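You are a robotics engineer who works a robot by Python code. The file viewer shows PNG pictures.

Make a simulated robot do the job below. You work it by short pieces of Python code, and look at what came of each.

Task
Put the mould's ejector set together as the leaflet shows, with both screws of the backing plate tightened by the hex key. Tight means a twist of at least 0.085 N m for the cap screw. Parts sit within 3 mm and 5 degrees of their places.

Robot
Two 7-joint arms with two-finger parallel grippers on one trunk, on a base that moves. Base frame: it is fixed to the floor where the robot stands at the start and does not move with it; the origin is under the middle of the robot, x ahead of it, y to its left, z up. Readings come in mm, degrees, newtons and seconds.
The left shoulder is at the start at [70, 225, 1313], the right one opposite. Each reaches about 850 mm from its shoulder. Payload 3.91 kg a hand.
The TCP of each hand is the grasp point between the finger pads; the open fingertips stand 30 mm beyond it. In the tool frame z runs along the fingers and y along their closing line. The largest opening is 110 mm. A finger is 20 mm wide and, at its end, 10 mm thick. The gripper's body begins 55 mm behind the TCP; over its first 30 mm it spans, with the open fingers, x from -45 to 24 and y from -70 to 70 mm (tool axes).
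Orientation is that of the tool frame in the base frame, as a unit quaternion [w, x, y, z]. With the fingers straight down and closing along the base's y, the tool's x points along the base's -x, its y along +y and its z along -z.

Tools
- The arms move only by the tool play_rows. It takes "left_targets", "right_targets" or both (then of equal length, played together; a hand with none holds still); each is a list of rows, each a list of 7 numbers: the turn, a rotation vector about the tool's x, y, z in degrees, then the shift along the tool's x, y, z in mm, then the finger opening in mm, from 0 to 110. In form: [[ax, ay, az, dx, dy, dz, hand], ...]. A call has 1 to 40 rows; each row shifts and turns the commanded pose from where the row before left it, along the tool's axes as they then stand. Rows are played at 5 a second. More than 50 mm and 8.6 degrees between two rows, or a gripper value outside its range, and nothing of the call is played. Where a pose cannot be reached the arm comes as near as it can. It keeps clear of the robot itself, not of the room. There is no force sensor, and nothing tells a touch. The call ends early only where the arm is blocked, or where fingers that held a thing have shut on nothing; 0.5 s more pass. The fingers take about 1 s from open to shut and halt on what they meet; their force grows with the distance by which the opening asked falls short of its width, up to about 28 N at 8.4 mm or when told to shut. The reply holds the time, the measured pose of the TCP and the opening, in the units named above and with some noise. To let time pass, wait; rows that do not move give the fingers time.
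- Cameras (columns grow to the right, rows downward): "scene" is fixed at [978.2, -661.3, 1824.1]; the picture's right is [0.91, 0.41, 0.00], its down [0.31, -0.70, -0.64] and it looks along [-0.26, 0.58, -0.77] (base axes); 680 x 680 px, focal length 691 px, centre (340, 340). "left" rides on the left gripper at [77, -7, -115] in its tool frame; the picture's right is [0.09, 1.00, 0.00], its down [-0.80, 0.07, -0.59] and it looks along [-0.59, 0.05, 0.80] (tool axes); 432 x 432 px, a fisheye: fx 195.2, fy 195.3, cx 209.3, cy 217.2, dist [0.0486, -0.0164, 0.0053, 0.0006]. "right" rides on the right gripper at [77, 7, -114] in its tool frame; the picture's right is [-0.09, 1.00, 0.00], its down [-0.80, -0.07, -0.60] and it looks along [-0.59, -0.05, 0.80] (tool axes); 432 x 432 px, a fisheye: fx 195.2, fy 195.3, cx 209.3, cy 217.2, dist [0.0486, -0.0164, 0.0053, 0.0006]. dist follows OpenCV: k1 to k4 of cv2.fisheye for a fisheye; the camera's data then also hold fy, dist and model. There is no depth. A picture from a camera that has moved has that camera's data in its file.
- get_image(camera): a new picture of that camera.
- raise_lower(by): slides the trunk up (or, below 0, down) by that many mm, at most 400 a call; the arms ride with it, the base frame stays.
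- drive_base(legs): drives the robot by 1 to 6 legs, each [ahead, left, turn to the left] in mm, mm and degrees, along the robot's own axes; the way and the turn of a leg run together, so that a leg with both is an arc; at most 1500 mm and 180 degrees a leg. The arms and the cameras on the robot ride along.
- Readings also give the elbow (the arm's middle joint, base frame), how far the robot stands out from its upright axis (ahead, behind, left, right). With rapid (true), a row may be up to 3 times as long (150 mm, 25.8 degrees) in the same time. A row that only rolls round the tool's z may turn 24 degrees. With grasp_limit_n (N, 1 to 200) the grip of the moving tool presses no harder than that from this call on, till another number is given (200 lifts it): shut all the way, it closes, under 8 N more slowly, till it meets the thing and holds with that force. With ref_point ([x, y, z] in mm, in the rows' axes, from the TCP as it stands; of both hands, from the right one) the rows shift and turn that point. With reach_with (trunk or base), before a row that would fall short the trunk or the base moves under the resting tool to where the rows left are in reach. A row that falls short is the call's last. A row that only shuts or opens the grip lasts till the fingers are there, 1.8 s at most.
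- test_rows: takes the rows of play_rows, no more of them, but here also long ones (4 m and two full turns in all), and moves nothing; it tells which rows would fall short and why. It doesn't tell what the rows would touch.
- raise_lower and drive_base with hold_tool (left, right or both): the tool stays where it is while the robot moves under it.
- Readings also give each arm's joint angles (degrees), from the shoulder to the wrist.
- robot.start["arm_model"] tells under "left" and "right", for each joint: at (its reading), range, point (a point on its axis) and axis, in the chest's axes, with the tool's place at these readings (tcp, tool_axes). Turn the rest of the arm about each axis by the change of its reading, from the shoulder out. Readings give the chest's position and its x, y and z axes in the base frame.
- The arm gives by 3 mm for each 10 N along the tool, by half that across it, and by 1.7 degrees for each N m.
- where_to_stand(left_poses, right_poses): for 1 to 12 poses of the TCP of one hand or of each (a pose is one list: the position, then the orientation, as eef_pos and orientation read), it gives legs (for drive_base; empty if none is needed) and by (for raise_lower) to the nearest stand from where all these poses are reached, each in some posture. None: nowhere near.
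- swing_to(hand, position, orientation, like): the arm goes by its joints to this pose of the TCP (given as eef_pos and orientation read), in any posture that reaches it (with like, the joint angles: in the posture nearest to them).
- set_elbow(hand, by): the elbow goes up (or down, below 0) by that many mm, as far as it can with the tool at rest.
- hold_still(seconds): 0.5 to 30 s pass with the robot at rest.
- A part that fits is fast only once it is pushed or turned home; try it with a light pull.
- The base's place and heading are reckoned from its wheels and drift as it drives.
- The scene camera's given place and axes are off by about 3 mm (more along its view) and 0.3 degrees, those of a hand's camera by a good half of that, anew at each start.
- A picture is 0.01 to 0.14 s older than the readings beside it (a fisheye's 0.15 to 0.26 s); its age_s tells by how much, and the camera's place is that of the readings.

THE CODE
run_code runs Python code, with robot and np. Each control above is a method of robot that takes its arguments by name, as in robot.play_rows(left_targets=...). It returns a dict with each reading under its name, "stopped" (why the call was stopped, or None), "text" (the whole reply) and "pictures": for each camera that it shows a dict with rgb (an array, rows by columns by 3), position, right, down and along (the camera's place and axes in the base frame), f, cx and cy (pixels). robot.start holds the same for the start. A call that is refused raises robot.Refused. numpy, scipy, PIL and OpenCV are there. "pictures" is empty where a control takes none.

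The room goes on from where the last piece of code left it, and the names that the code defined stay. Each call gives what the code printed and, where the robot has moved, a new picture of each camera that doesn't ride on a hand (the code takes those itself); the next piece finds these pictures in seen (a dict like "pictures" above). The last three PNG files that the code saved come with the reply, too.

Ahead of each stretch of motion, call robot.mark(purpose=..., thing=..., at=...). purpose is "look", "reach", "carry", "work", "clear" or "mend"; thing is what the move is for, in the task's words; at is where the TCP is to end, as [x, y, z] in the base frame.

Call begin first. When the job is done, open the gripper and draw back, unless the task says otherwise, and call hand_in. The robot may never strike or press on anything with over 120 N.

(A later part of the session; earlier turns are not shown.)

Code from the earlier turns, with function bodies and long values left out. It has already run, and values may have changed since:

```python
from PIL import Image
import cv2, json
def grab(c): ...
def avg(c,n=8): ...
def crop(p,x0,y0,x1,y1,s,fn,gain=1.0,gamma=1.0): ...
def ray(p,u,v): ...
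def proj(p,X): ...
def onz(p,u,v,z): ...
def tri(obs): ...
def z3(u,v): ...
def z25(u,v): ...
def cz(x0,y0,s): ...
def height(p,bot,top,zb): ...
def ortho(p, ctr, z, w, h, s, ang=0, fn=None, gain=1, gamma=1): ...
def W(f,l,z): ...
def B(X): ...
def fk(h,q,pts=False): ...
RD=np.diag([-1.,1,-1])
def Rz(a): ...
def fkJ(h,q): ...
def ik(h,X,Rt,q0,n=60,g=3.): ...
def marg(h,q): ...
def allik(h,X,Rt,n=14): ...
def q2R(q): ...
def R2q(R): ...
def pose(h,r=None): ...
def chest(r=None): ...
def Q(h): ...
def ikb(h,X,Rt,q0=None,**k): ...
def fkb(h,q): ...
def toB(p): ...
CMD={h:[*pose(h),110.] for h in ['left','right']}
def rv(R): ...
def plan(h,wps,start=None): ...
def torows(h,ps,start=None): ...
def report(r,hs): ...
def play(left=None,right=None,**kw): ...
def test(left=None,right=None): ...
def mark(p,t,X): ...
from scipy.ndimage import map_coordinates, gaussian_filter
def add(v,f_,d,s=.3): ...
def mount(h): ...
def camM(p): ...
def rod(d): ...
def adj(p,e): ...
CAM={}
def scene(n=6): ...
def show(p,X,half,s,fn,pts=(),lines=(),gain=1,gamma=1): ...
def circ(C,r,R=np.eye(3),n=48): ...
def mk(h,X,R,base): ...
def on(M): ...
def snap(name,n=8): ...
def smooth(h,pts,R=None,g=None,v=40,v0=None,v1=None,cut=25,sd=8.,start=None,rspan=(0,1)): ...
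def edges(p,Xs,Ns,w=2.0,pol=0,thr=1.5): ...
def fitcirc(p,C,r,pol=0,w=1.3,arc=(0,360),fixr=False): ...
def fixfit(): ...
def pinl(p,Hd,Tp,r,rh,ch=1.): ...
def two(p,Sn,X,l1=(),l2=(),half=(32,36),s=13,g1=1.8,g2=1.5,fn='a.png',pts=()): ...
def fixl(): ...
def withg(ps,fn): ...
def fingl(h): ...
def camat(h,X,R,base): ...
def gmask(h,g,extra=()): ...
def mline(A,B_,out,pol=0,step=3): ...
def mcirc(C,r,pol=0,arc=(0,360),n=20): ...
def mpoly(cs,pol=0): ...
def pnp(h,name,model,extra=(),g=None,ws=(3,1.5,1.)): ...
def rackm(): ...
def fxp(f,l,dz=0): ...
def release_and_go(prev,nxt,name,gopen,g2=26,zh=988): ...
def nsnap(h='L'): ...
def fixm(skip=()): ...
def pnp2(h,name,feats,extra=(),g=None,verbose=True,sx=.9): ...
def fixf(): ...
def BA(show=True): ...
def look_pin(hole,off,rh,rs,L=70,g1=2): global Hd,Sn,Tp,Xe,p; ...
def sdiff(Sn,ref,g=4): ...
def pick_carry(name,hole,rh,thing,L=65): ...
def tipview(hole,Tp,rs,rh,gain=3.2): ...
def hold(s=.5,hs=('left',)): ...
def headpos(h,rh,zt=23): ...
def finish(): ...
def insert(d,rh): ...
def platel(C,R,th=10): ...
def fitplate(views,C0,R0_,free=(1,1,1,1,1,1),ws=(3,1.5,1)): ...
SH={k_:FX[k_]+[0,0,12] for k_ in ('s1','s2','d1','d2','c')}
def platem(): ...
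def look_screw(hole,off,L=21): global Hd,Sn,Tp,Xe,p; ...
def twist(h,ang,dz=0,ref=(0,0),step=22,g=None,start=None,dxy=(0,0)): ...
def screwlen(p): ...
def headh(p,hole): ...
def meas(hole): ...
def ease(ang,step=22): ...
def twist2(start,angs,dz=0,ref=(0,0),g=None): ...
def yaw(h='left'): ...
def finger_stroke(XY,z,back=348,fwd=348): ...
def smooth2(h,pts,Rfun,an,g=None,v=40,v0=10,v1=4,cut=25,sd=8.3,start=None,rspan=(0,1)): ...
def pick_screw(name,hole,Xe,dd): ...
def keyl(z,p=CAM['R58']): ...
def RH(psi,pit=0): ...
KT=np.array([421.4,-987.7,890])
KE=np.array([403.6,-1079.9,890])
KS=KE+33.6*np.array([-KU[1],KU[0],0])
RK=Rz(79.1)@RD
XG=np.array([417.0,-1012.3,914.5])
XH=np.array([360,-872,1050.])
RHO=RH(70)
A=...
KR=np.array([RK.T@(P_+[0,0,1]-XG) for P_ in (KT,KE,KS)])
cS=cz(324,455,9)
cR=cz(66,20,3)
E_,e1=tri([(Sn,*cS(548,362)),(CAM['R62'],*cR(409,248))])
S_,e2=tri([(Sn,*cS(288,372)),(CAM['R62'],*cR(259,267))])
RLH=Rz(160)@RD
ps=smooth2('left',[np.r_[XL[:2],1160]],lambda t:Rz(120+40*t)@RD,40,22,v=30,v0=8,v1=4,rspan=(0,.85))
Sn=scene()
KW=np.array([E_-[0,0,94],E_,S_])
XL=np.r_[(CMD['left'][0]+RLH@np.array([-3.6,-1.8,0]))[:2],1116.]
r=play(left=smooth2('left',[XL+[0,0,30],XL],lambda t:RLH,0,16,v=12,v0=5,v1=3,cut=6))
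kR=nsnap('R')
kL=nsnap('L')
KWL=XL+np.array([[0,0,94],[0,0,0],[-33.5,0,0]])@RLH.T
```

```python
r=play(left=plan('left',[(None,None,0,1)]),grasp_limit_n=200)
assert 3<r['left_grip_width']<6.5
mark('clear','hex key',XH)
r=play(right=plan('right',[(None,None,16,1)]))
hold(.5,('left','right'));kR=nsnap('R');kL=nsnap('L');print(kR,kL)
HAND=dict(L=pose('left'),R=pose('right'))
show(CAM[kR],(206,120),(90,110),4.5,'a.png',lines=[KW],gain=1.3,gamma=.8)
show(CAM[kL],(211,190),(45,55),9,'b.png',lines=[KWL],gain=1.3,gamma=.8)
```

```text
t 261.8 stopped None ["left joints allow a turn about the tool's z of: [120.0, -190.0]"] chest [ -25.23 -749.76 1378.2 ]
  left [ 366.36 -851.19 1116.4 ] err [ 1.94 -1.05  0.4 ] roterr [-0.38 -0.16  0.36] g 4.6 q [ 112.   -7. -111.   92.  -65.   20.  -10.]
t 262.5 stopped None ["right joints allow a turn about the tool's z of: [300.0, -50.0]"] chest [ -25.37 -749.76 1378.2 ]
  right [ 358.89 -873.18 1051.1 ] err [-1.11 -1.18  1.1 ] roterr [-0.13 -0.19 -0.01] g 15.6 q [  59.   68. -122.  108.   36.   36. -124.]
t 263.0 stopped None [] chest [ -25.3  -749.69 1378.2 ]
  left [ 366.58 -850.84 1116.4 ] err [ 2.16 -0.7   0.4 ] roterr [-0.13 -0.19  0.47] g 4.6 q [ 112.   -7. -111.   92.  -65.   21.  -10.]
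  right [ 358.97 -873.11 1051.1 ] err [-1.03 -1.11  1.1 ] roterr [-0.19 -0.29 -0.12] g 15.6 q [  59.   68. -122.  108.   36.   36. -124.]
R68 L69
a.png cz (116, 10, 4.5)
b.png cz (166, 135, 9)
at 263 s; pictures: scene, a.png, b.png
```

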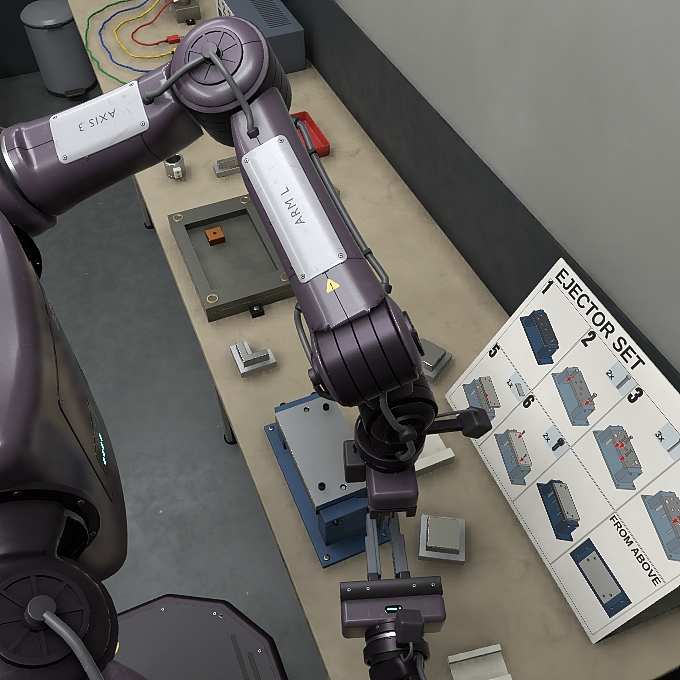

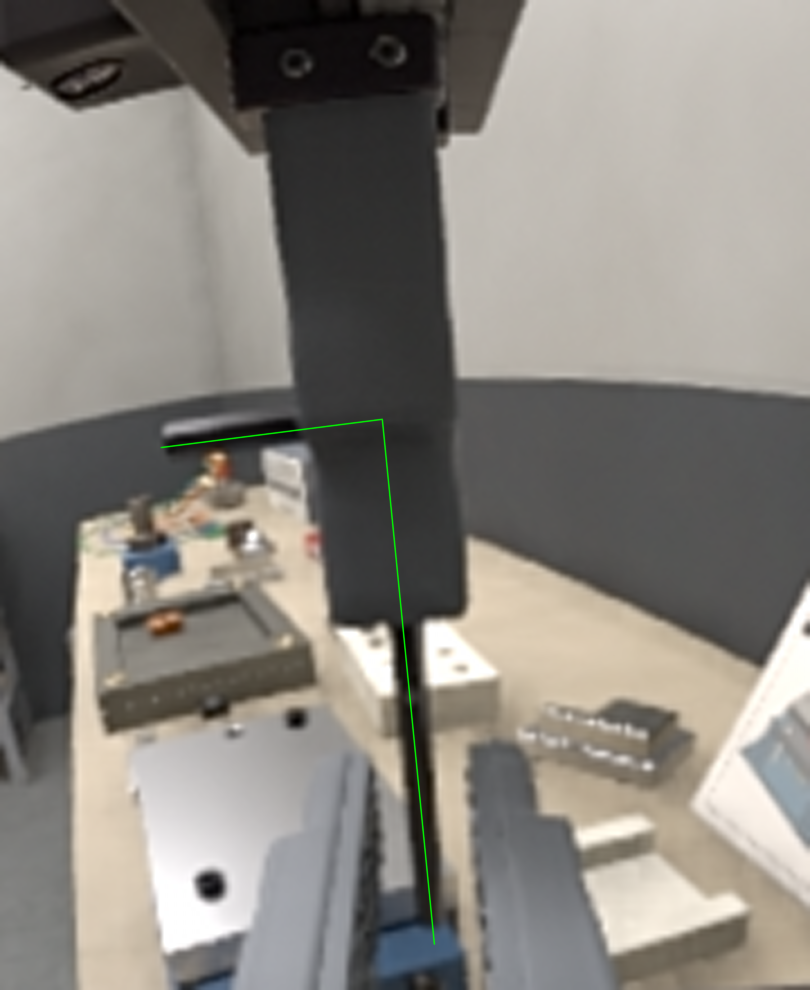

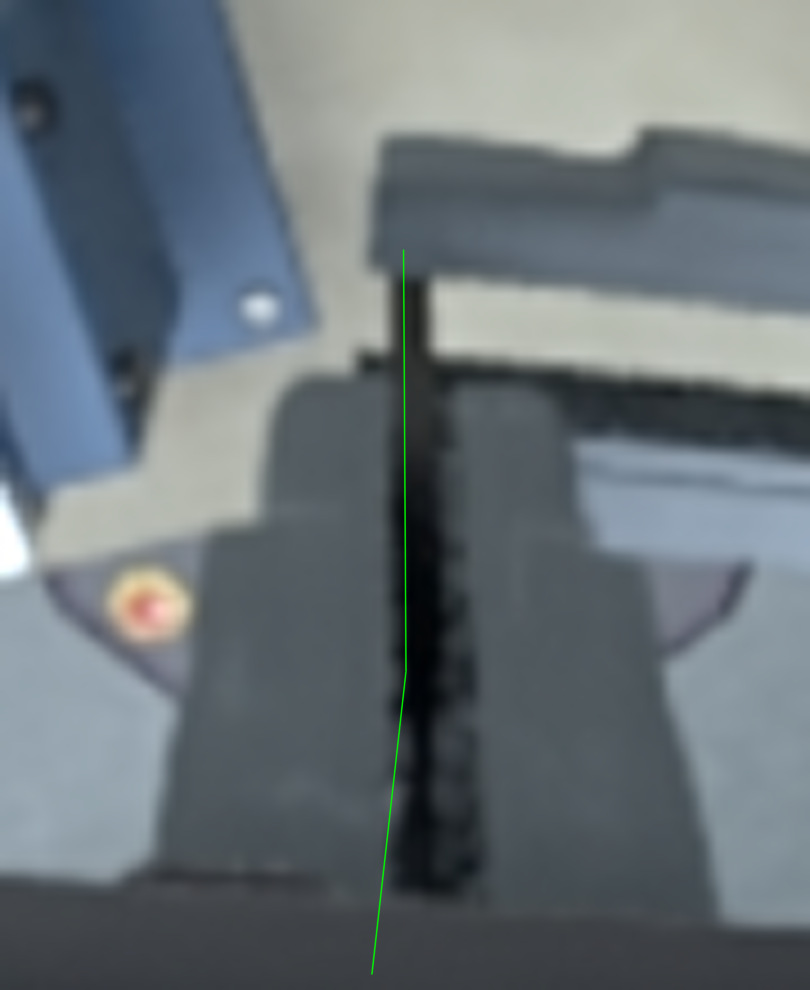

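```python
X2=np.array([330.0,-747.2,1085.]);mark('carry','hex key',X2-[0,0,9])
zR=RHO[:,2]
ps=smooth2('left',[XL+40*zR,X2+[0,0,14],X2],lambda t:RLH@Rz(-180*t),180,0,v=20,v0=5,v1=3,cut=[20,8],sd=8.3,rspan=(.12,.93))
print(len(ps));t_=test(left=ps);assert 'every row' in t_['text']
r=play(left=ps)
hold(.5,('left','right'))
def look3(hole,tipz=93,s=16,half=(14,22)):
    global kR,kL,Sn
    kR=nsnap('R');kL=nsnap('L');Sn=scene();print(kR,kL)
    X=SH[hole]+[0,0,12]
    Image.fromarray(np.hstack([show(p,X,half,s,None,gain=1.3,gamma=.7) for p in (CAM[kL],CAM[kR],Sn)])).save('a.png')
    print([ (np.round(proj(p,X))-half).astype(int) for p in (CAM[kL],CAM[kR],Sn)])
look3('s2');show(CAM[kR],(180,140),(90,110),4,'b.png',gain=1.3,gamma=.8)
```

```text
25
every row is in reach
t 268.3 stopped None ["left joints allow a turn about the tool's z of: [350.0, 0.0]"] chest [ -25.28 -749.12 1376.7 ]
  left [ 331.77 -746.9  1086.6 ] err [1.77 0.3  1.6 ] roterr [-0.06 -0.1   0.24] g 4.6 q [ 102.   14. -106.  113.  -73.    5.  168.]
t 268.8 stopped None [] chest [ -25.41 -748.98 1376.7 ]
  left [ 331.7  -746.69 1086.9 ] err [1.7  0.51 1.9 ] roterr [-0.06 -0.1   0.24] g 4.6 q [ 102.   14. -106.  113.  -73.    5.  168.]
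  right [ 358.63 -872.6  1051.4 ] err [-1.37 -0.6   1.4 ] roterr [-0.19 -0.29 -0.12] g 15.6 q [  59.   68. -122.  108.   36.   36. -124.]
R70 L71
[array([197, 140]), array([148, 183]), array([307, 461])]
b.png cz (90, 30, 4)
at 269 s; pictures: scene, a.png, b.png
```

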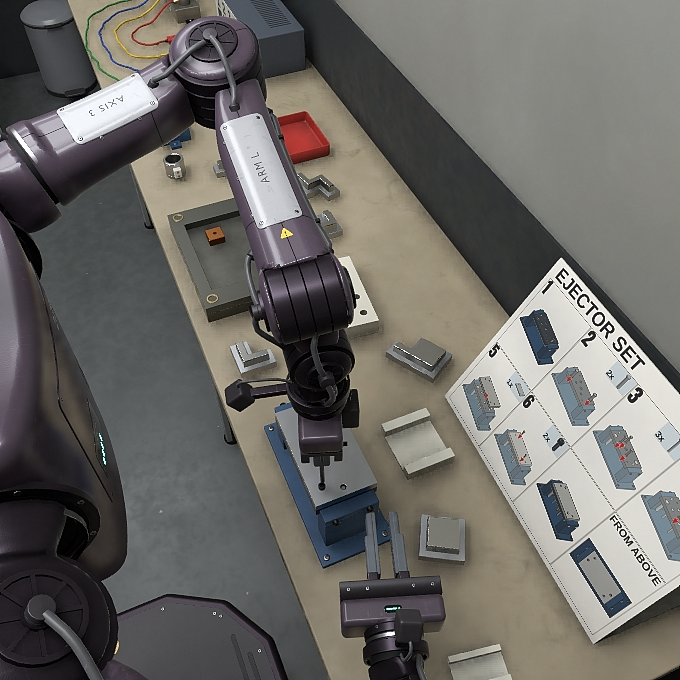

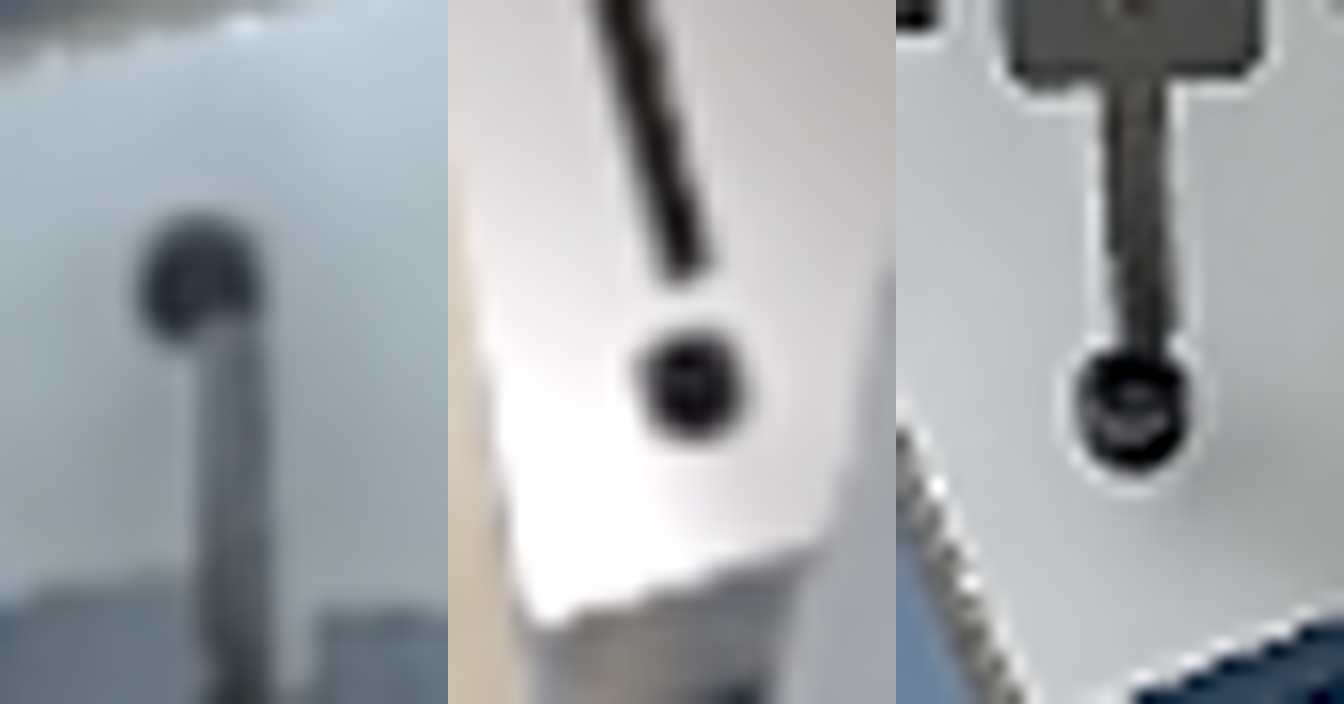

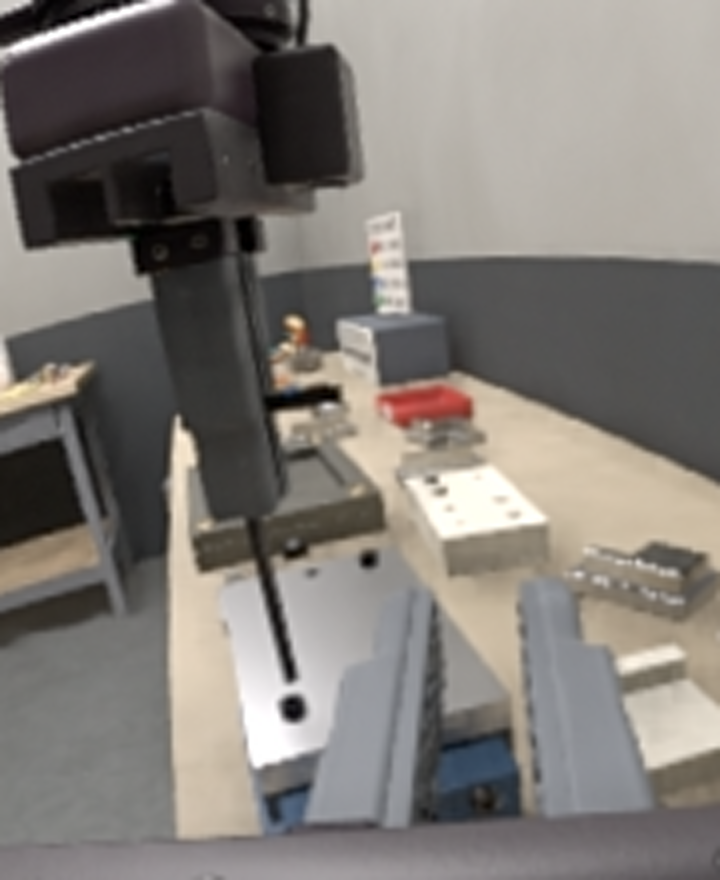

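```python
def rect(p,C,ts,zs):
    d=C-p['position'];d[2]=0;d/=np.linalg.norm(d);n=np.array([d[1],-d[0],0])
    P_=C+ts[None,:,None]*n+zs[:,None,None]*np.array([0,0,1.]);u=proj(p,P_)
    return map_coordinates(p['rgb'].mean(-1),[u[...,1],u[...,0]],order=3),n
def cen(row,ts,t0,w,dw=1.6):
    g=np.gradient(row,ts);g=np.convolve(g,np.ones(7)/7,'same');out=[]
    for sg in (-1,1):
        m=abs(ts-(t0+sg*w/2))<dw;gg=np.clip(sg*g[m],0,None)**3;out.append((ts[m]*gg).sum()/max(gg.sum(),1e-9))
    return np.mean(out),out[1]-out[0]
def koff(hole,zk=dict(L=(26,48),R=(26,60),S=(30,58)),zh=dict(L=(-3,1),R=(0,4),S=(-2,3)),use='LRS'):
    ts=np.arange(-14,14.01,.1);zs=np.arange(70,-14,-.25);A=[];b_=[];sl=[];ims=[]
    for nm,p in (('L',CAM[kL]),('R',CAM[kR]),('S',Sn)):
        im,n=rect(p,SH[hole].copy(),ts,zs)
        m=(zs>=zh[nm][0])&(zs<=zh[nm][1]);row=im[m].mean(0);t0=ts[np.argmin(np.convolve(row,np.ones(71),'same')+1e9*(abs(ts)>6))]
        th,wh=cen(row,ts,t0,8.2,2.2)
        m=np.where((zs>=zk[nm][0])&(zs<=zk[nm][1]))[0];row=im[m].mean(0);t1=ts[np.argmin(np.convolve(row,np.ones(41),'same')+1e9*(abs(ts-th)>5))]
        ck=np.array([cen(im[i],ts,t1,4.8) for i in m]);f_=np.polyfit(zs[m],ck[:,0],1);tk=ck[:,0].mean()
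        print(nm,n[:2].round(2),'head %.2f w %.1f key %.2f w %.1f slope %.2f deg  off %.2f (extrap %.2f)'%(th,wh,tk,ck[:,1].mean(),np.degrees(f_[0]),tk-th,np.polyval(f_,14)-th))
        if nm in use:A.append(n[:2]);b_.append([tk-th,np.polyval(f_,14)-th,np.degrees(f_[0])])
        v_=np.repeat(cv2.resize((255*(np.clip(im*1.3,0,255)/255)**.7).astype(np.uint8),None,fx=1.2,fy=3,interpolation=cv2.INTER_LINEAR)[...,None],3,-1).copy()
        for t_,col in((th,(255,0,0)),(tk,(0,255,0))):cv2.line(v_,(int((t_+14)*12),0),(int((t_+14)*12),1100),col,1)
        for z in range(0,70,5):cv2.line(v_,(0,int((70-z)*12)),(40 if z%10==0 else 20,int((70-z)*12)),(0,0,255),1)
        ims.append(v_)
    Image.fromarray(np.hstack(ims)).save('b.png')
    x=np.linalg.lstsq(np.array(A),np.array(b_),rcond=None)[0];print('offset mean',x[:,0],'extrap',x[:,1],'lean',x[:,2]);return x
x=koff('s2')
```

```text
L [-0.24 -0.97] head 1.90 w 9.4 key -0.30 w 4.9 slope 0.13 deg  off -2.20 (extrap -2.25)
R [ 1.   -0.01] head 1.21 w 6.3 key 2.72 w 4.8 slope 0.05 deg  off 1.51 (extrap 1.48)
S [ 0.94 -0.34] head -0.18 w 9.2 key 1.03 w 5.2 slope 0.63 deg  off 1.21 (extrap 0.87)
offset mean [1.73 1.77] extrap [1.57 1.91] lean [ 0.3 -0.3]
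at 269 s; pictures: b.png
```

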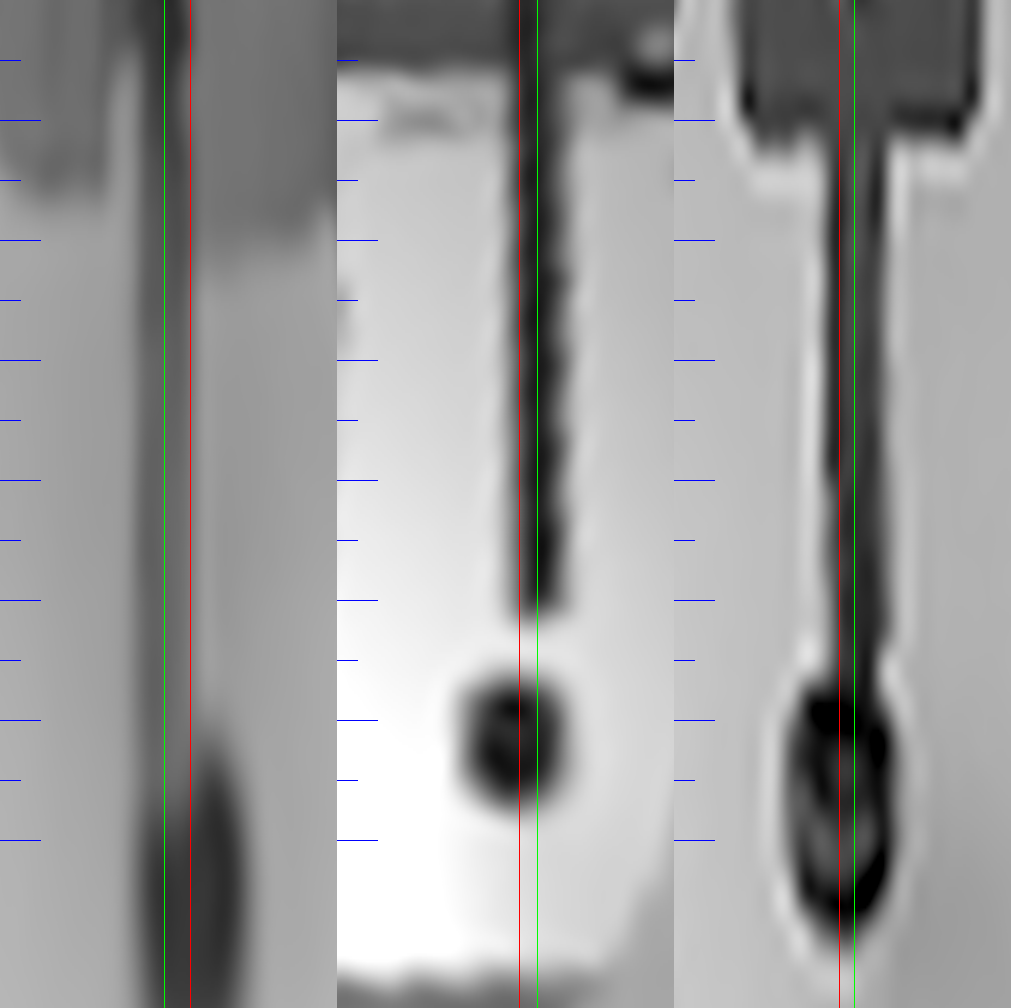

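```python
ZH=dict(L=(-7,-3),R=(6,11),S=(-1,4))
x=koff('s2',zh=ZH)
X2=np.r_[CMD['left'][0][:2]-x[:,:2].mean(1),1078.7];mark('carry','hex key',X2)
r=play(left=plan('left',[(X2+[0,0,2],None,None,3),(X2,None,None,1.5)]))
hold(.5,('left','right'));look3('s2');x=koff('s2',zh=ZH)
```

```text
L [-0.24 -0.97] head 1.97 w 9.4 key -0.30 w 4.9 slope 0.13 deg  off -2.26 (extrap -2.31)
R [ 1.   -0.01] head 0.65 w 8.7 key 2.72 w 4.8 slope 0.05 deg  off 2.08 (extrap 2.05)
S [ 0.94 -0.34] head -0.23 w 9.4 key 1.03 w 5.2 slope 0.63 deg  off 1.26 (extrap 0.93)
offset mean [2.06 1.83] extrap [1.9  1.97] lean [ 0.3 -0.3]
t 269.8 stopped None ["left joints allow a turn about the tool's z of: [340.0, 0.0]"] chest [ -25.48 -749.04 1376.7 ]
  left [ 329.65 -750.21 1081.4 ] err [ 1.63 -1.11  2.7 ] roterr [-0.06 -0.1   0.24] g 4.6 q [ 102.   13. -107.  112.  -73.    5.  169.]
t 270.3 stopped None [] chest [ -25.42 -749.12 1376.7 ]
  left [ 329.65 -750.36 1081.5 ] err [ 1.63 -1.26  2.8 ] roterr [-0.06 -0.1   0.24] g 4.6 q [ 102.   13. -107.  113.  -73.    5.  169.]
  right [ 358.63 -872.6  1051.4 ] err [-1.37 -0.6   1.4 ] roterr [-0.27 -0.3   0.06] g 15.6 q [  59.   68. -122.  108.   36.   36. -124.]
R72 L73
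[array([199, 143]), array([148, 183]), array([307, 461])]
L [-0.22 -0.98] head 1.54 w 9.5 key 2.05 w 4.8 slope -0.06 deg  off 0.51 (extrap 0.53)
R [ 1.   -0.01] head 0.62 w 8.6 key 0.46 w 4.7 slope -0.14 deg  off -0.16 (extrap -0.09)
S [ 0.94 -0.34] head -0.12 w 9.2 key 0.09 w 4.9 slope 2.86 deg  off 0.22 (extrap -1.28)
offset mean [-0.07 -0.54] extrap [-0.74 -0.16] lean [ 1.28 -0.71]
at 270 s; pictures: scene, a.png, b.png
```

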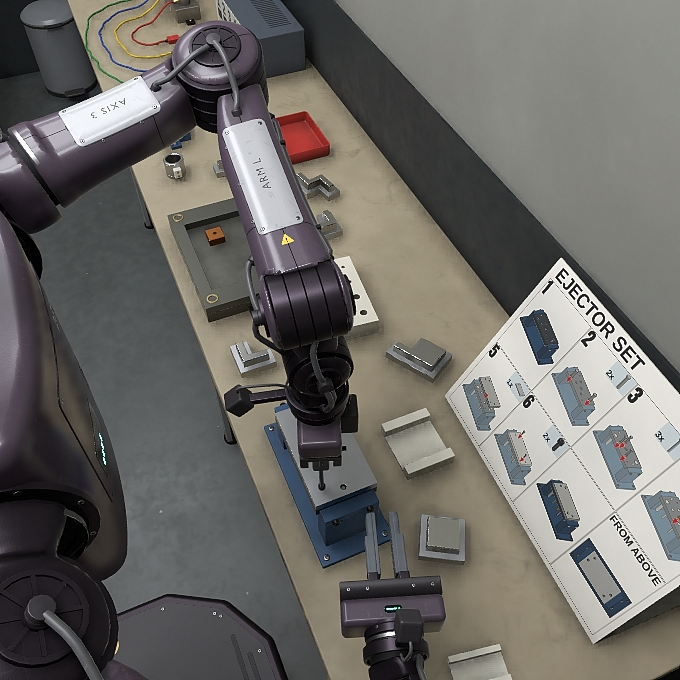

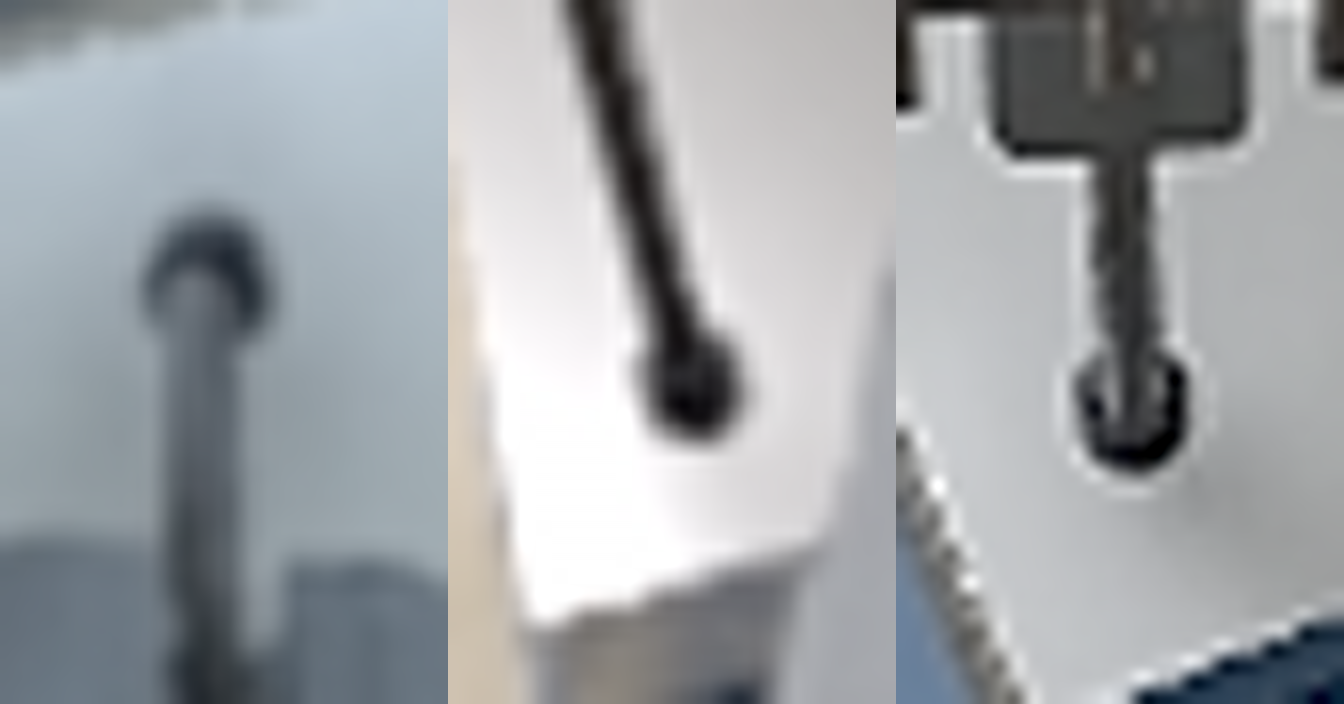

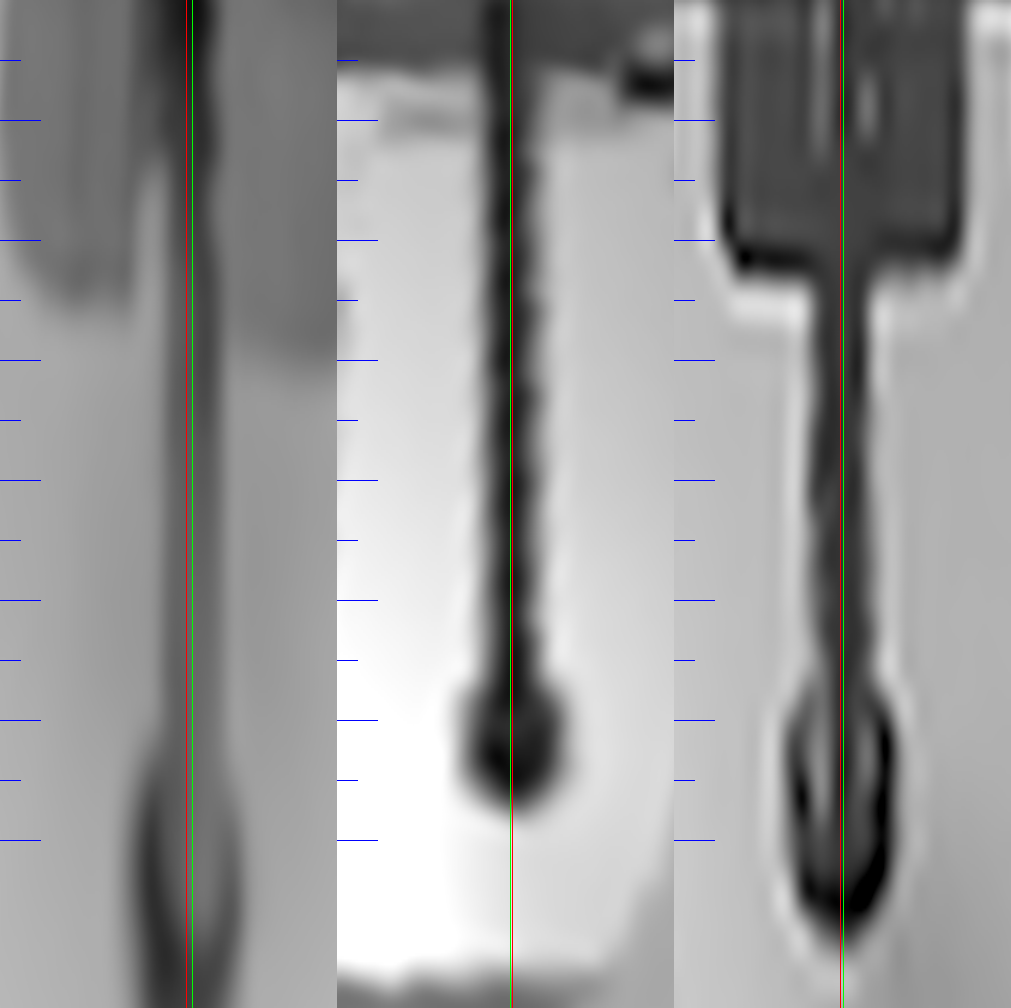

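```python
ZK=dict(L=(20,36),R=(22,54),S=(20,36))
def lz(name):
    p0=dict(CAM[name]);p,Xe,Re=pnp('left',name,platem(),[(-4,4,-4,4,20,96)],g=5,ws=(4,1.5,1));CAM[name]=p0;return Xe
print(lz('L71'),lz('L73'))
X2=np.r_[CMD['left'][0][:2]+[.1,.4],1074.5];mark('work','cap screw',X2)
r=play(left=plan('left',[(X2+[0,0,3.2],None,None,3),(X2,None,None,1.1)]))
hold(.5,('left','right'));look3('s2');x=koff('s2',ZK,ZH);print(lz(kL))
```

```text
pnp L71 [ 3.55  1.29 -0.24  0.05 -0.01  0.03] 130 rms 0.28
pnp L73 [ 3.29  0.83  0.52  0.01 -0.08  0.09] 117 rms 0.2
[ 333.55 -745.91 1084.76] [ 331.31 -748.27 1079.22]
t 271.2 stopped None ["left joints allow a turn about the tool's z of: [330.0, 0.0]"] chest [ -25.57 -747.62 1377.1 ]
  left [ 328.91 -749.27 1080.7 ] err [ 0.79 -0.56  6.2 ] roterr [ 0.13 -0.22  0.24] g 4.6 q [ 101.   13. -107.  112.  -73.    4.  169.]
t 271.7 stopped None [] chest [ -25.5  -747.56 1377.  ]
  left [ 328.91 -749.27 1080.7 ] err [ 0.79 -0.56  6.2 ] roterr [ 0.19 -0.13  0.11] g 4.6 q [ 101.   13. -107.  112.  -73.    4.  169.]
  right [ 358.55 -872.95 1050.7 ] err [-1.45 -0.95  0.7 ] roterr [-0.25 -0.38 -0.01] g 15.6 q [  59.   68. -122.  108.   36.   36. -124.]
R74 L75
[array([199, 145]), array([148, 183]), array([307, 461])]
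L [-0.22 -0.98] head 1.92 w 9.7 key 1.61 w 5.0 slope 0.11 deg  off -0.31 (extrap -0.34)
R [ 1.   -0.01] head 0.67 w 8.7 key 0.80 w 4.8 slope -0.11 deg  off 0.14 (extrap 0.18)
S [ 0.94 -0.34] head -0.14 w 9.2 key -0.20 w 5.3 slope -1.94 deg  off -0.06 (extrap 0.41)
offset mean [0.09 0.31] extrap [0.35 0.21] lean [-0.99  0.41]
pnp L75 [ 3.45  1.24  2.89  0.05 -0.05  0.05] 116 rms 0.19
[ 331.57 -747.46 1077.39]
at 272 s; pictures: scene, a.png, b.png
```

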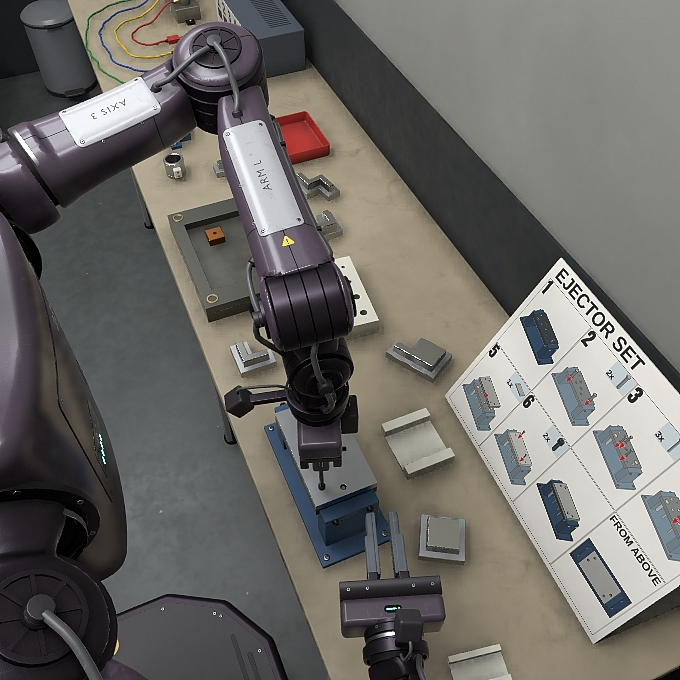

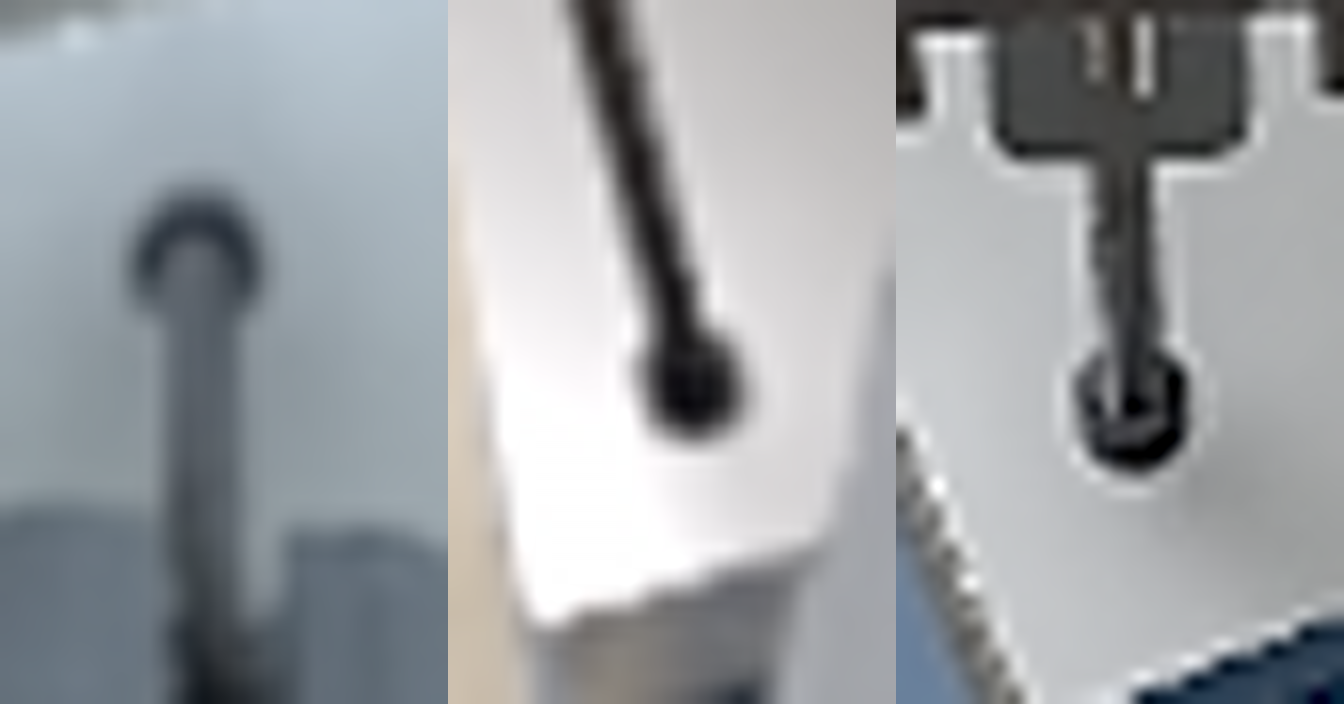

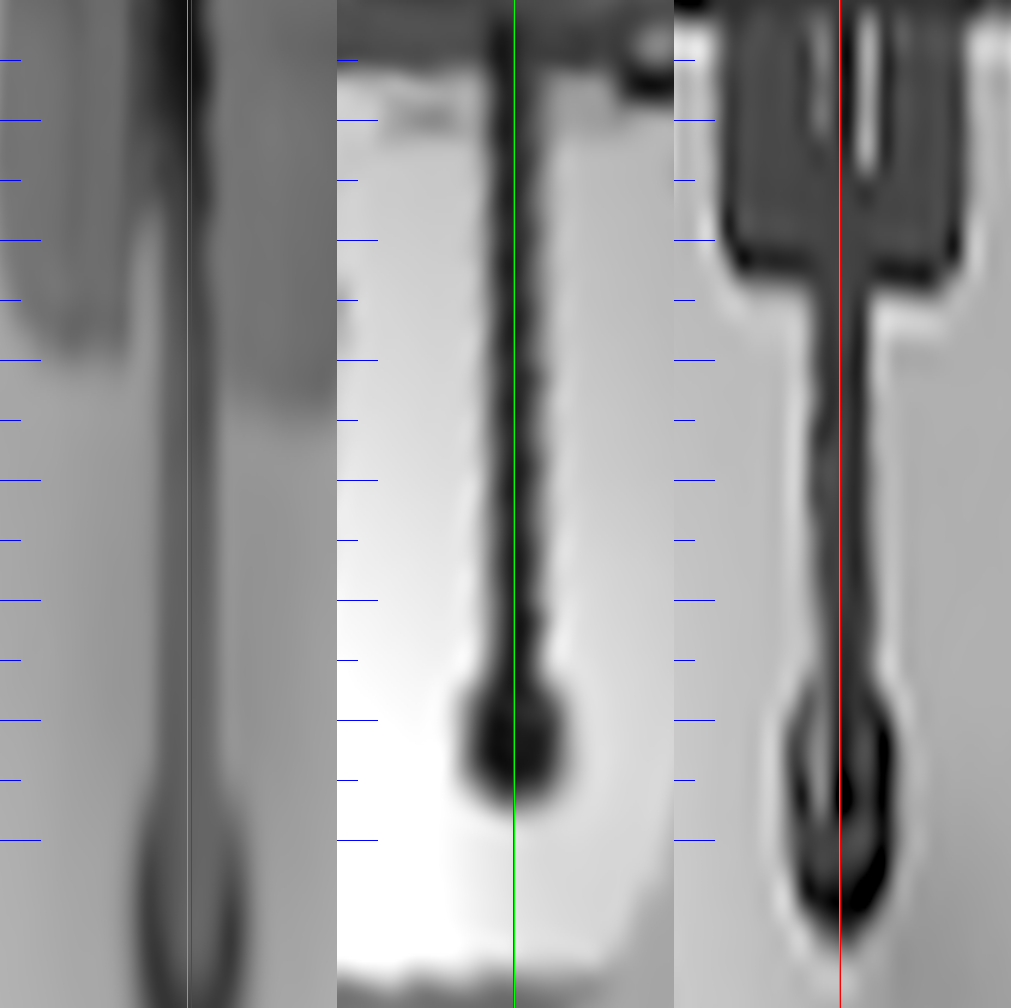

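```python
TURN={'s2':0,'s1':0}
def kturn(hole,ang,step=6,dz=0):
    n=int(np.ceil(abs(ang)/step));r=play(left=twist2(CMD['left'],np.linspace(0,ang,n+1)[1:],dz));TURN[hole]+=ang;return r
def kview(hole):
    hold(.5);look3(hole);x=koff(hole,ZK,ZH);Xe=lz(kL);print('turned',TURN[hole],'yaw',round(yaw(),1),'z',Xe[2].round(2),'cmd',CMD['left'][0])
    X,R,g=CMD['left'];K_=np.r_[SH[hole][:2],Xe[2]+4]+np.array([[0,0,93],[0,0,0],[-33.5,0,0]])@R.T
    a=show(CAM[kR],K_[:2].mean(0),(45,58),6,None,lines=[K_],gain=1.5,gamma=.7);b_=np.array(Image.open('a.png'))
    Image.fromarray(np.hstack([b_[:696],a])).save('a.png');import os;os.remove('b.png')
mark('work','cap screw',CMD['left'][0])
kturn('s2',30,5,.7);kview('s2')
```

```text
t 273.3 stopped None ["left joints allow a turn about the tool's z of: [310.0, -30.0]"] chest [ -25.26 -748.84 1378.  ]
  left [ 328.7  -749.19 1080.6 ] err [ 0.58 -0.49  5.4 ] roterr [-0.1  -0.24  0.52] g 4.6 q [ 104.   12. -110.  113.  -70.    6.  140.]
t 273.8 stopped None [] chest [ -25.27 -748.98 1378.  ]
  left [ 328.63 -749.25 1080.6 ] err [ 0.51 -0.55  5.4 ] roterr [-0.1  -0.24  0.41] g 4.6 q [ 104.   12. -110.  113.  -70.    6.  140.]
R76 L77
[array([199, 143]), array([148, 183]), array([307, 461])]
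L [-0.67 -0.74] head 2.19 w 9.3 key 2.59 w 3.9 slope 1.25 deg  off 0.40 (extrap 0.10)
R [ 1.   -0.01] head 0.65 w 8.7 key 0.65 w 5.0 slope -0.27 deg  off 0.00 (extrap 0.11)
S [ 0.94 -0.34] head -0.15 w 9.3 key -0.29 w 4.7 slope -0.93 deg  off -0.14 (extrap 0.09)
offset mean [-0.15 -0.34] extrap [ 0.07 -0.17] lean [-0.8  -0.71]
pnp L77 [ 2.43  0.51  2.11  0.01 -0.06  0.35] 138 rms 0.16
turned 30 yaw -50.0 z 1077.31 cmd [ 328.12 -748.7  1075.2 ]
at 274 s; pictures: scene, a.png
```

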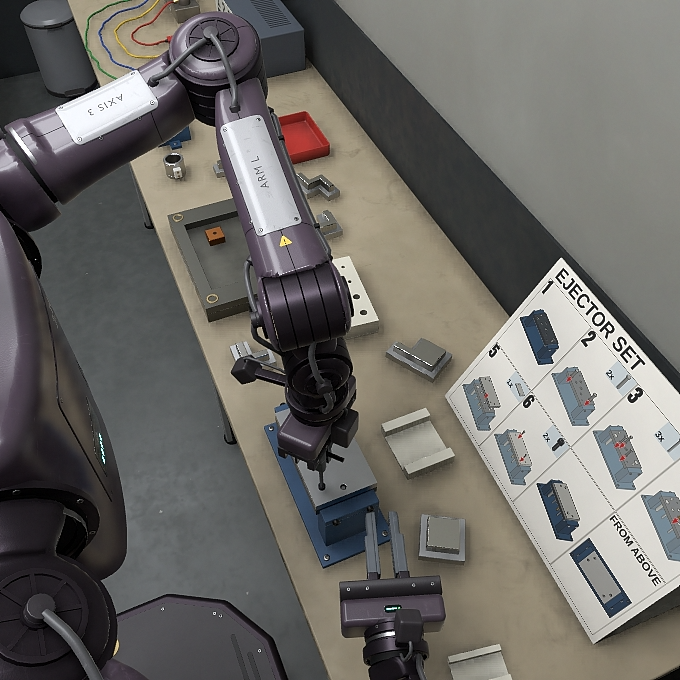

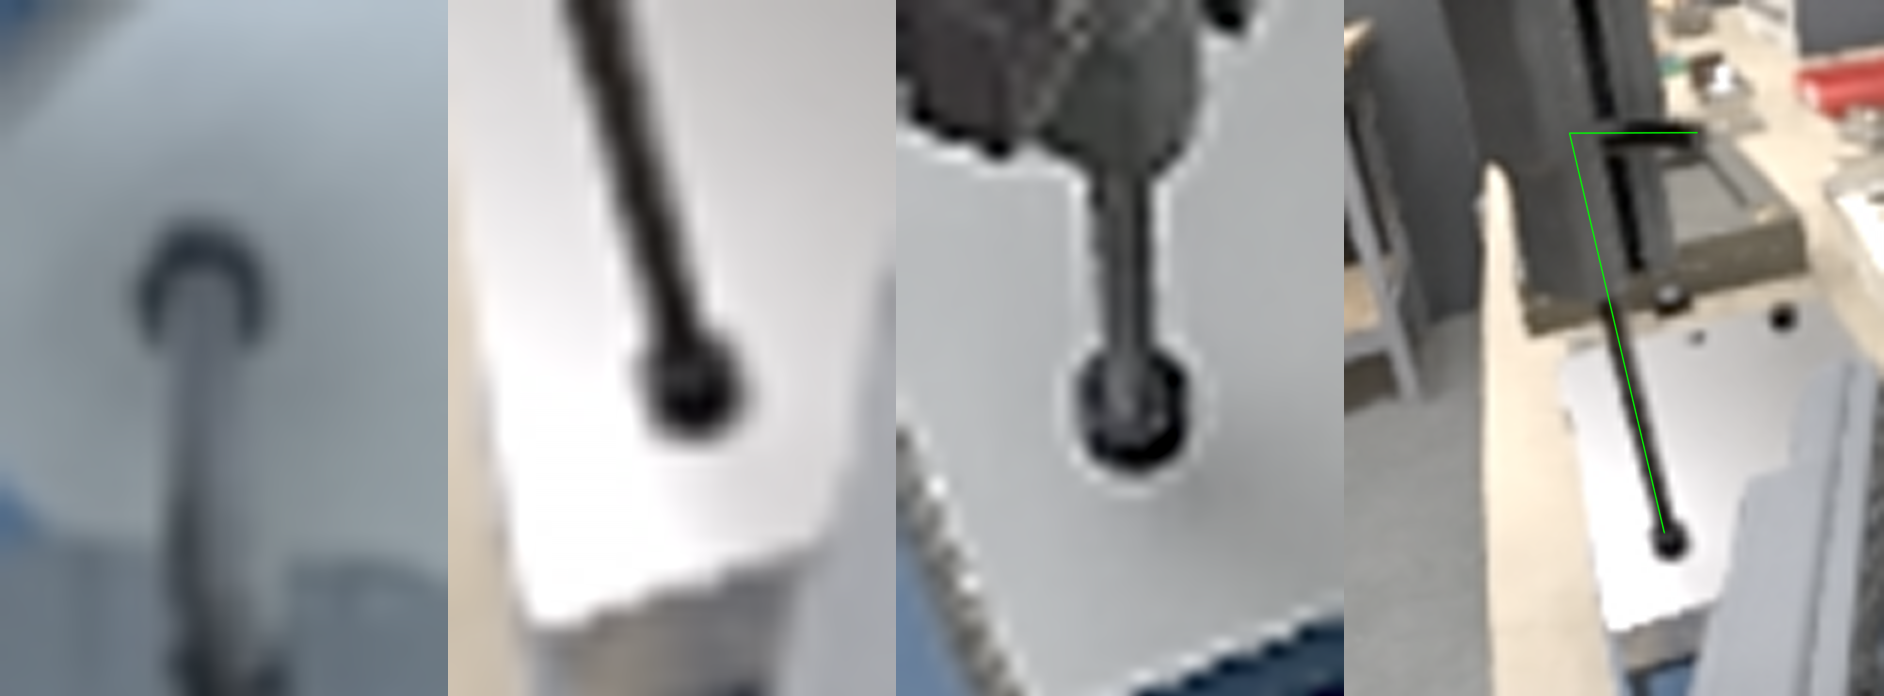

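```python
kturn('s2',35,5,0);kview('s2')
```

```text
t 275.7 stopped None ["left joints allow a turn about the tool's z of: [270.0, -70.0]"] chest [ -25.48 -749.04 1378.  ]
  left [ 330.13 -748.96 1080.1 ] err [ 2.01 -0.26  4.9 ] roterr [ 0.05 -0.1   0.5 ] g 4.6 q [ 108.   11. -114.  113.  -65.    8.  106.]
t 276.2 stopped None [] chest [ -25.55 -748.97 1378.  ]
  left [ 330.13 -748.96 1080.1 ] err [ 2.01 -0.26  4.9 ] roterr [ 0.05 -0.1   0.5 ] g 4.6 q [ 108.   11. -114.  113.  -65.    8.  106.]
R78 L79
[array([199, 142]), array([148, 183]), array([307, 461])]
L [-0.98 -0.22] head 1.87 w 8.4 key 1.68 w 4.4 slope 0.83 deg  off -0.19 (extrap -0.39)
R [ 1.   -0.01] head 0.75 w 8.7 key 1.18 w 4.7 slope 0.40 deg  off 0.43 (extrap 0.26)
S [ 0.94 -0.34] head -0.20 w 9.4 key 0.19 w 5.6 slope -0.14 deg  off 0.39 (extrap 0.43)
offset mean [ 0.33 -0.36] extrap [ 0.36 -0.12] lean [-0.23 -1.01]
pnp L79 [ 1.96  0.23  2.04 -0.01 -0.03  0.53] 150 rms 0.16
turned 65 yaw -85.0 z 1077.24 cmd [ 328.12 -748.7  1075.2 ]
at 276 s; pictures: scene, a.png
```

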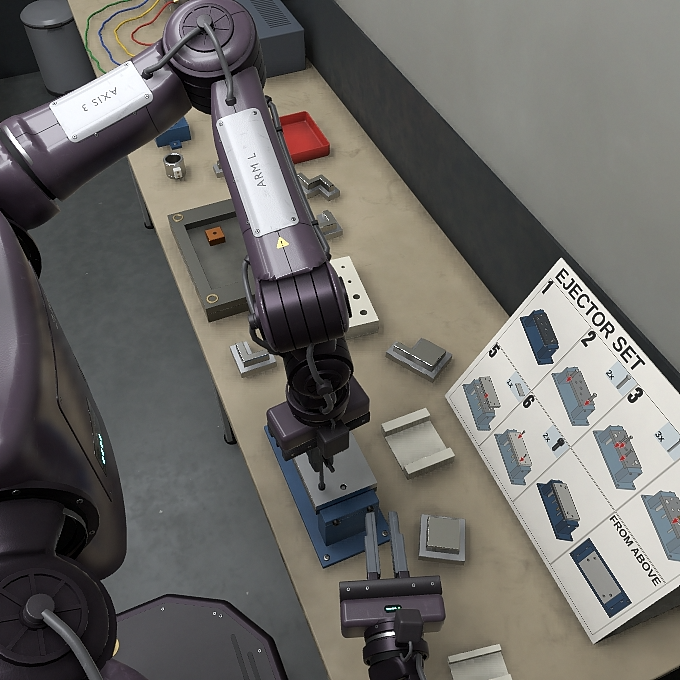

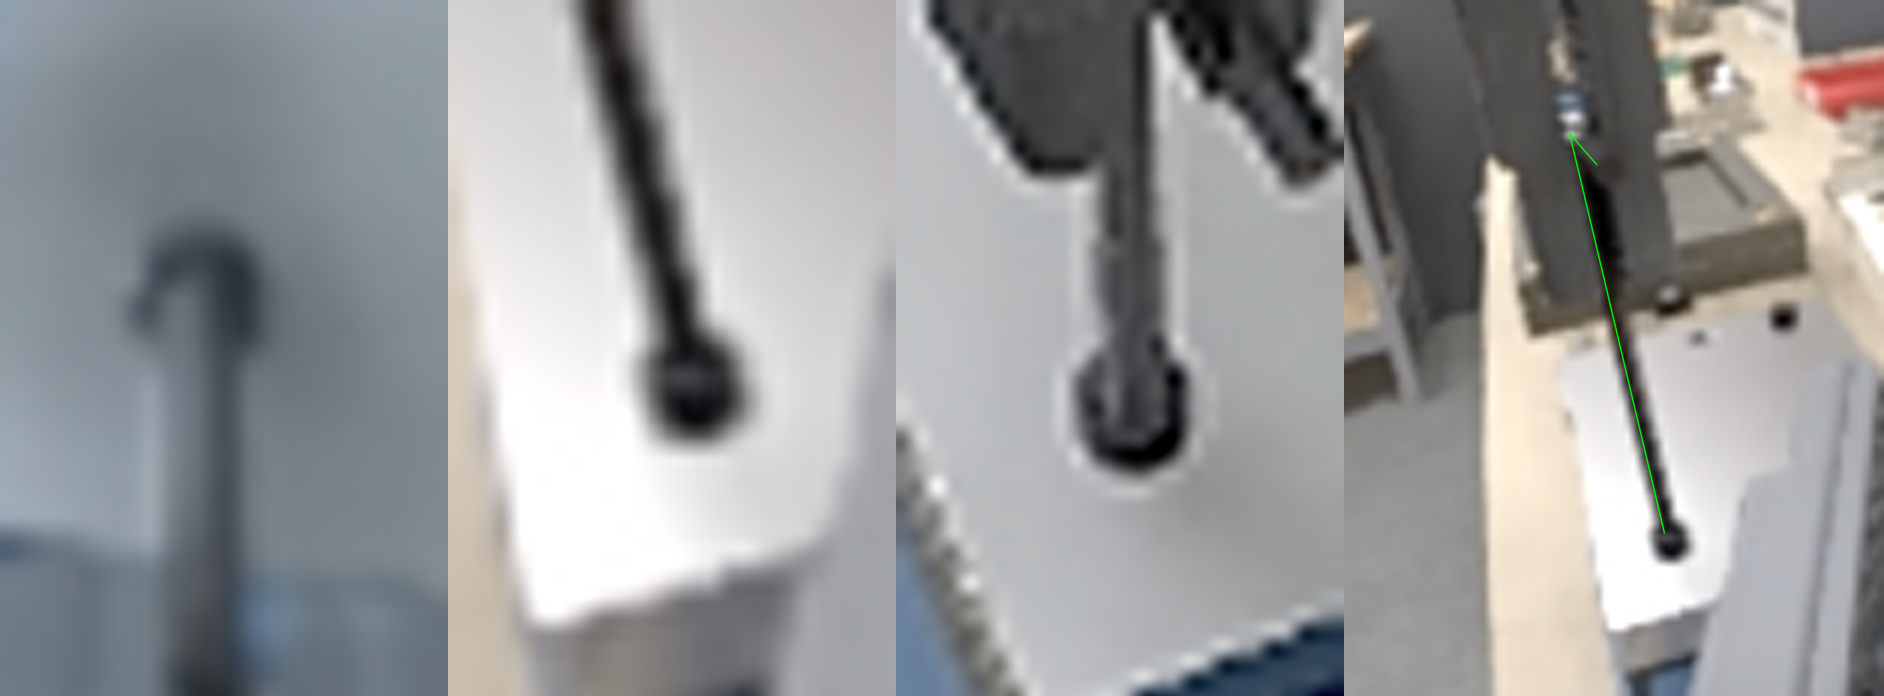

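```python
def kdrive(hole,total,step=30,row=10,zmin=-1e9,gmax=5.2,pitch=1.):
    done=0
    while done<total-1e-6:
        a=min(step,total-done);r=kturn(hole,a,row,-a/360*pitch);done+=a
        if r['stopped'] or r['left_grip_width']>gmax or pose('left')[0][2]<zmin: print('BREAK');break
    return r
r=kdrive('s2',120,zmin=1077.6);kview('s2')
```

```text
t 277.1 stopped None ["left joints allow a turn about the tool's z of: [240.0, -100.0]"] chest [ -25.3  -748.06 1376.6 ]
  left [ 329.89 -749.59 1078.6 ] err [ 1.77 -0.89  3.48] roterr [-0.3  -0.28  0.54] g 4.6 q [ 111.   10. -117.  114.  -61.   10.   78.]
t 278.2 stopped None ["left joints allow a turn about the tool's z of: [210.0, -130.0]"] chest [ -25.65 -747.83 1376.1 ]
  left [ 330.17 -749.74 1078.5 ] err [ 2.05 -1.04  3.47] roterr [-0.1   0.13  0.24] g 4.6 q [ 115.    8. -120.  114.  -56.   12.   49.]
t 279.2 stopped None ["left joints allow a turn about the tool's z of: [180.0, -160.0]"] chest [ -26.08 -748.1  1377.2 ]
  left [ 328.88 -748.34 1077.5 ] err [0.76 0.36 2.55] roterr [-0.21  0.08  0.16] g 4.6 q [ 117.    6. -123.  115.  -52.   13.   21.]
BREAK
t 279.7 stopped None [] chest [ -26.02 -748.31 1377.2 ]
  left [ 328.94 -748.56 1077.5 ] err [0.82 0.14 2.55] roterr [-0.21  0.08  0.42] g 4.6 q [ 117.    6. -123.  115.  -52.   13.   21.]
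R80 L81
[array([195, 141]), array([148, 183]), array([307, 461])]
L [-0.17  0.99] head -1.63 w 7.3 key -1.98 w 4.5 slope -0.73 deg  off -0.35 (extrap -0.18)
R [ 1.   -0.01] head 0.61 w 8.7 key 0.89 w 5.1 slope 0.18 deg  off 0.28 (extrap 0.21)
S [ 0.94 -0.34] head -0.12 w 9.1 key -0.12 w 4.5 slope -0.57 deg  off -0.00 (extrap 0.14)
offset mean [ 0.11 -0.27] extrap [ 0.16 -0.13] lean [-0.29 -0.61]
pnp L81 [ 0.22  2.03  0.02  0.04 -0.03  0.2 ] 158 rms 0.16
turned 155 yaw -175.0 z 1074.97 cmd [ 328.12 -748.7  1074.95]
at 280 s; pictures: scene, a.png
```

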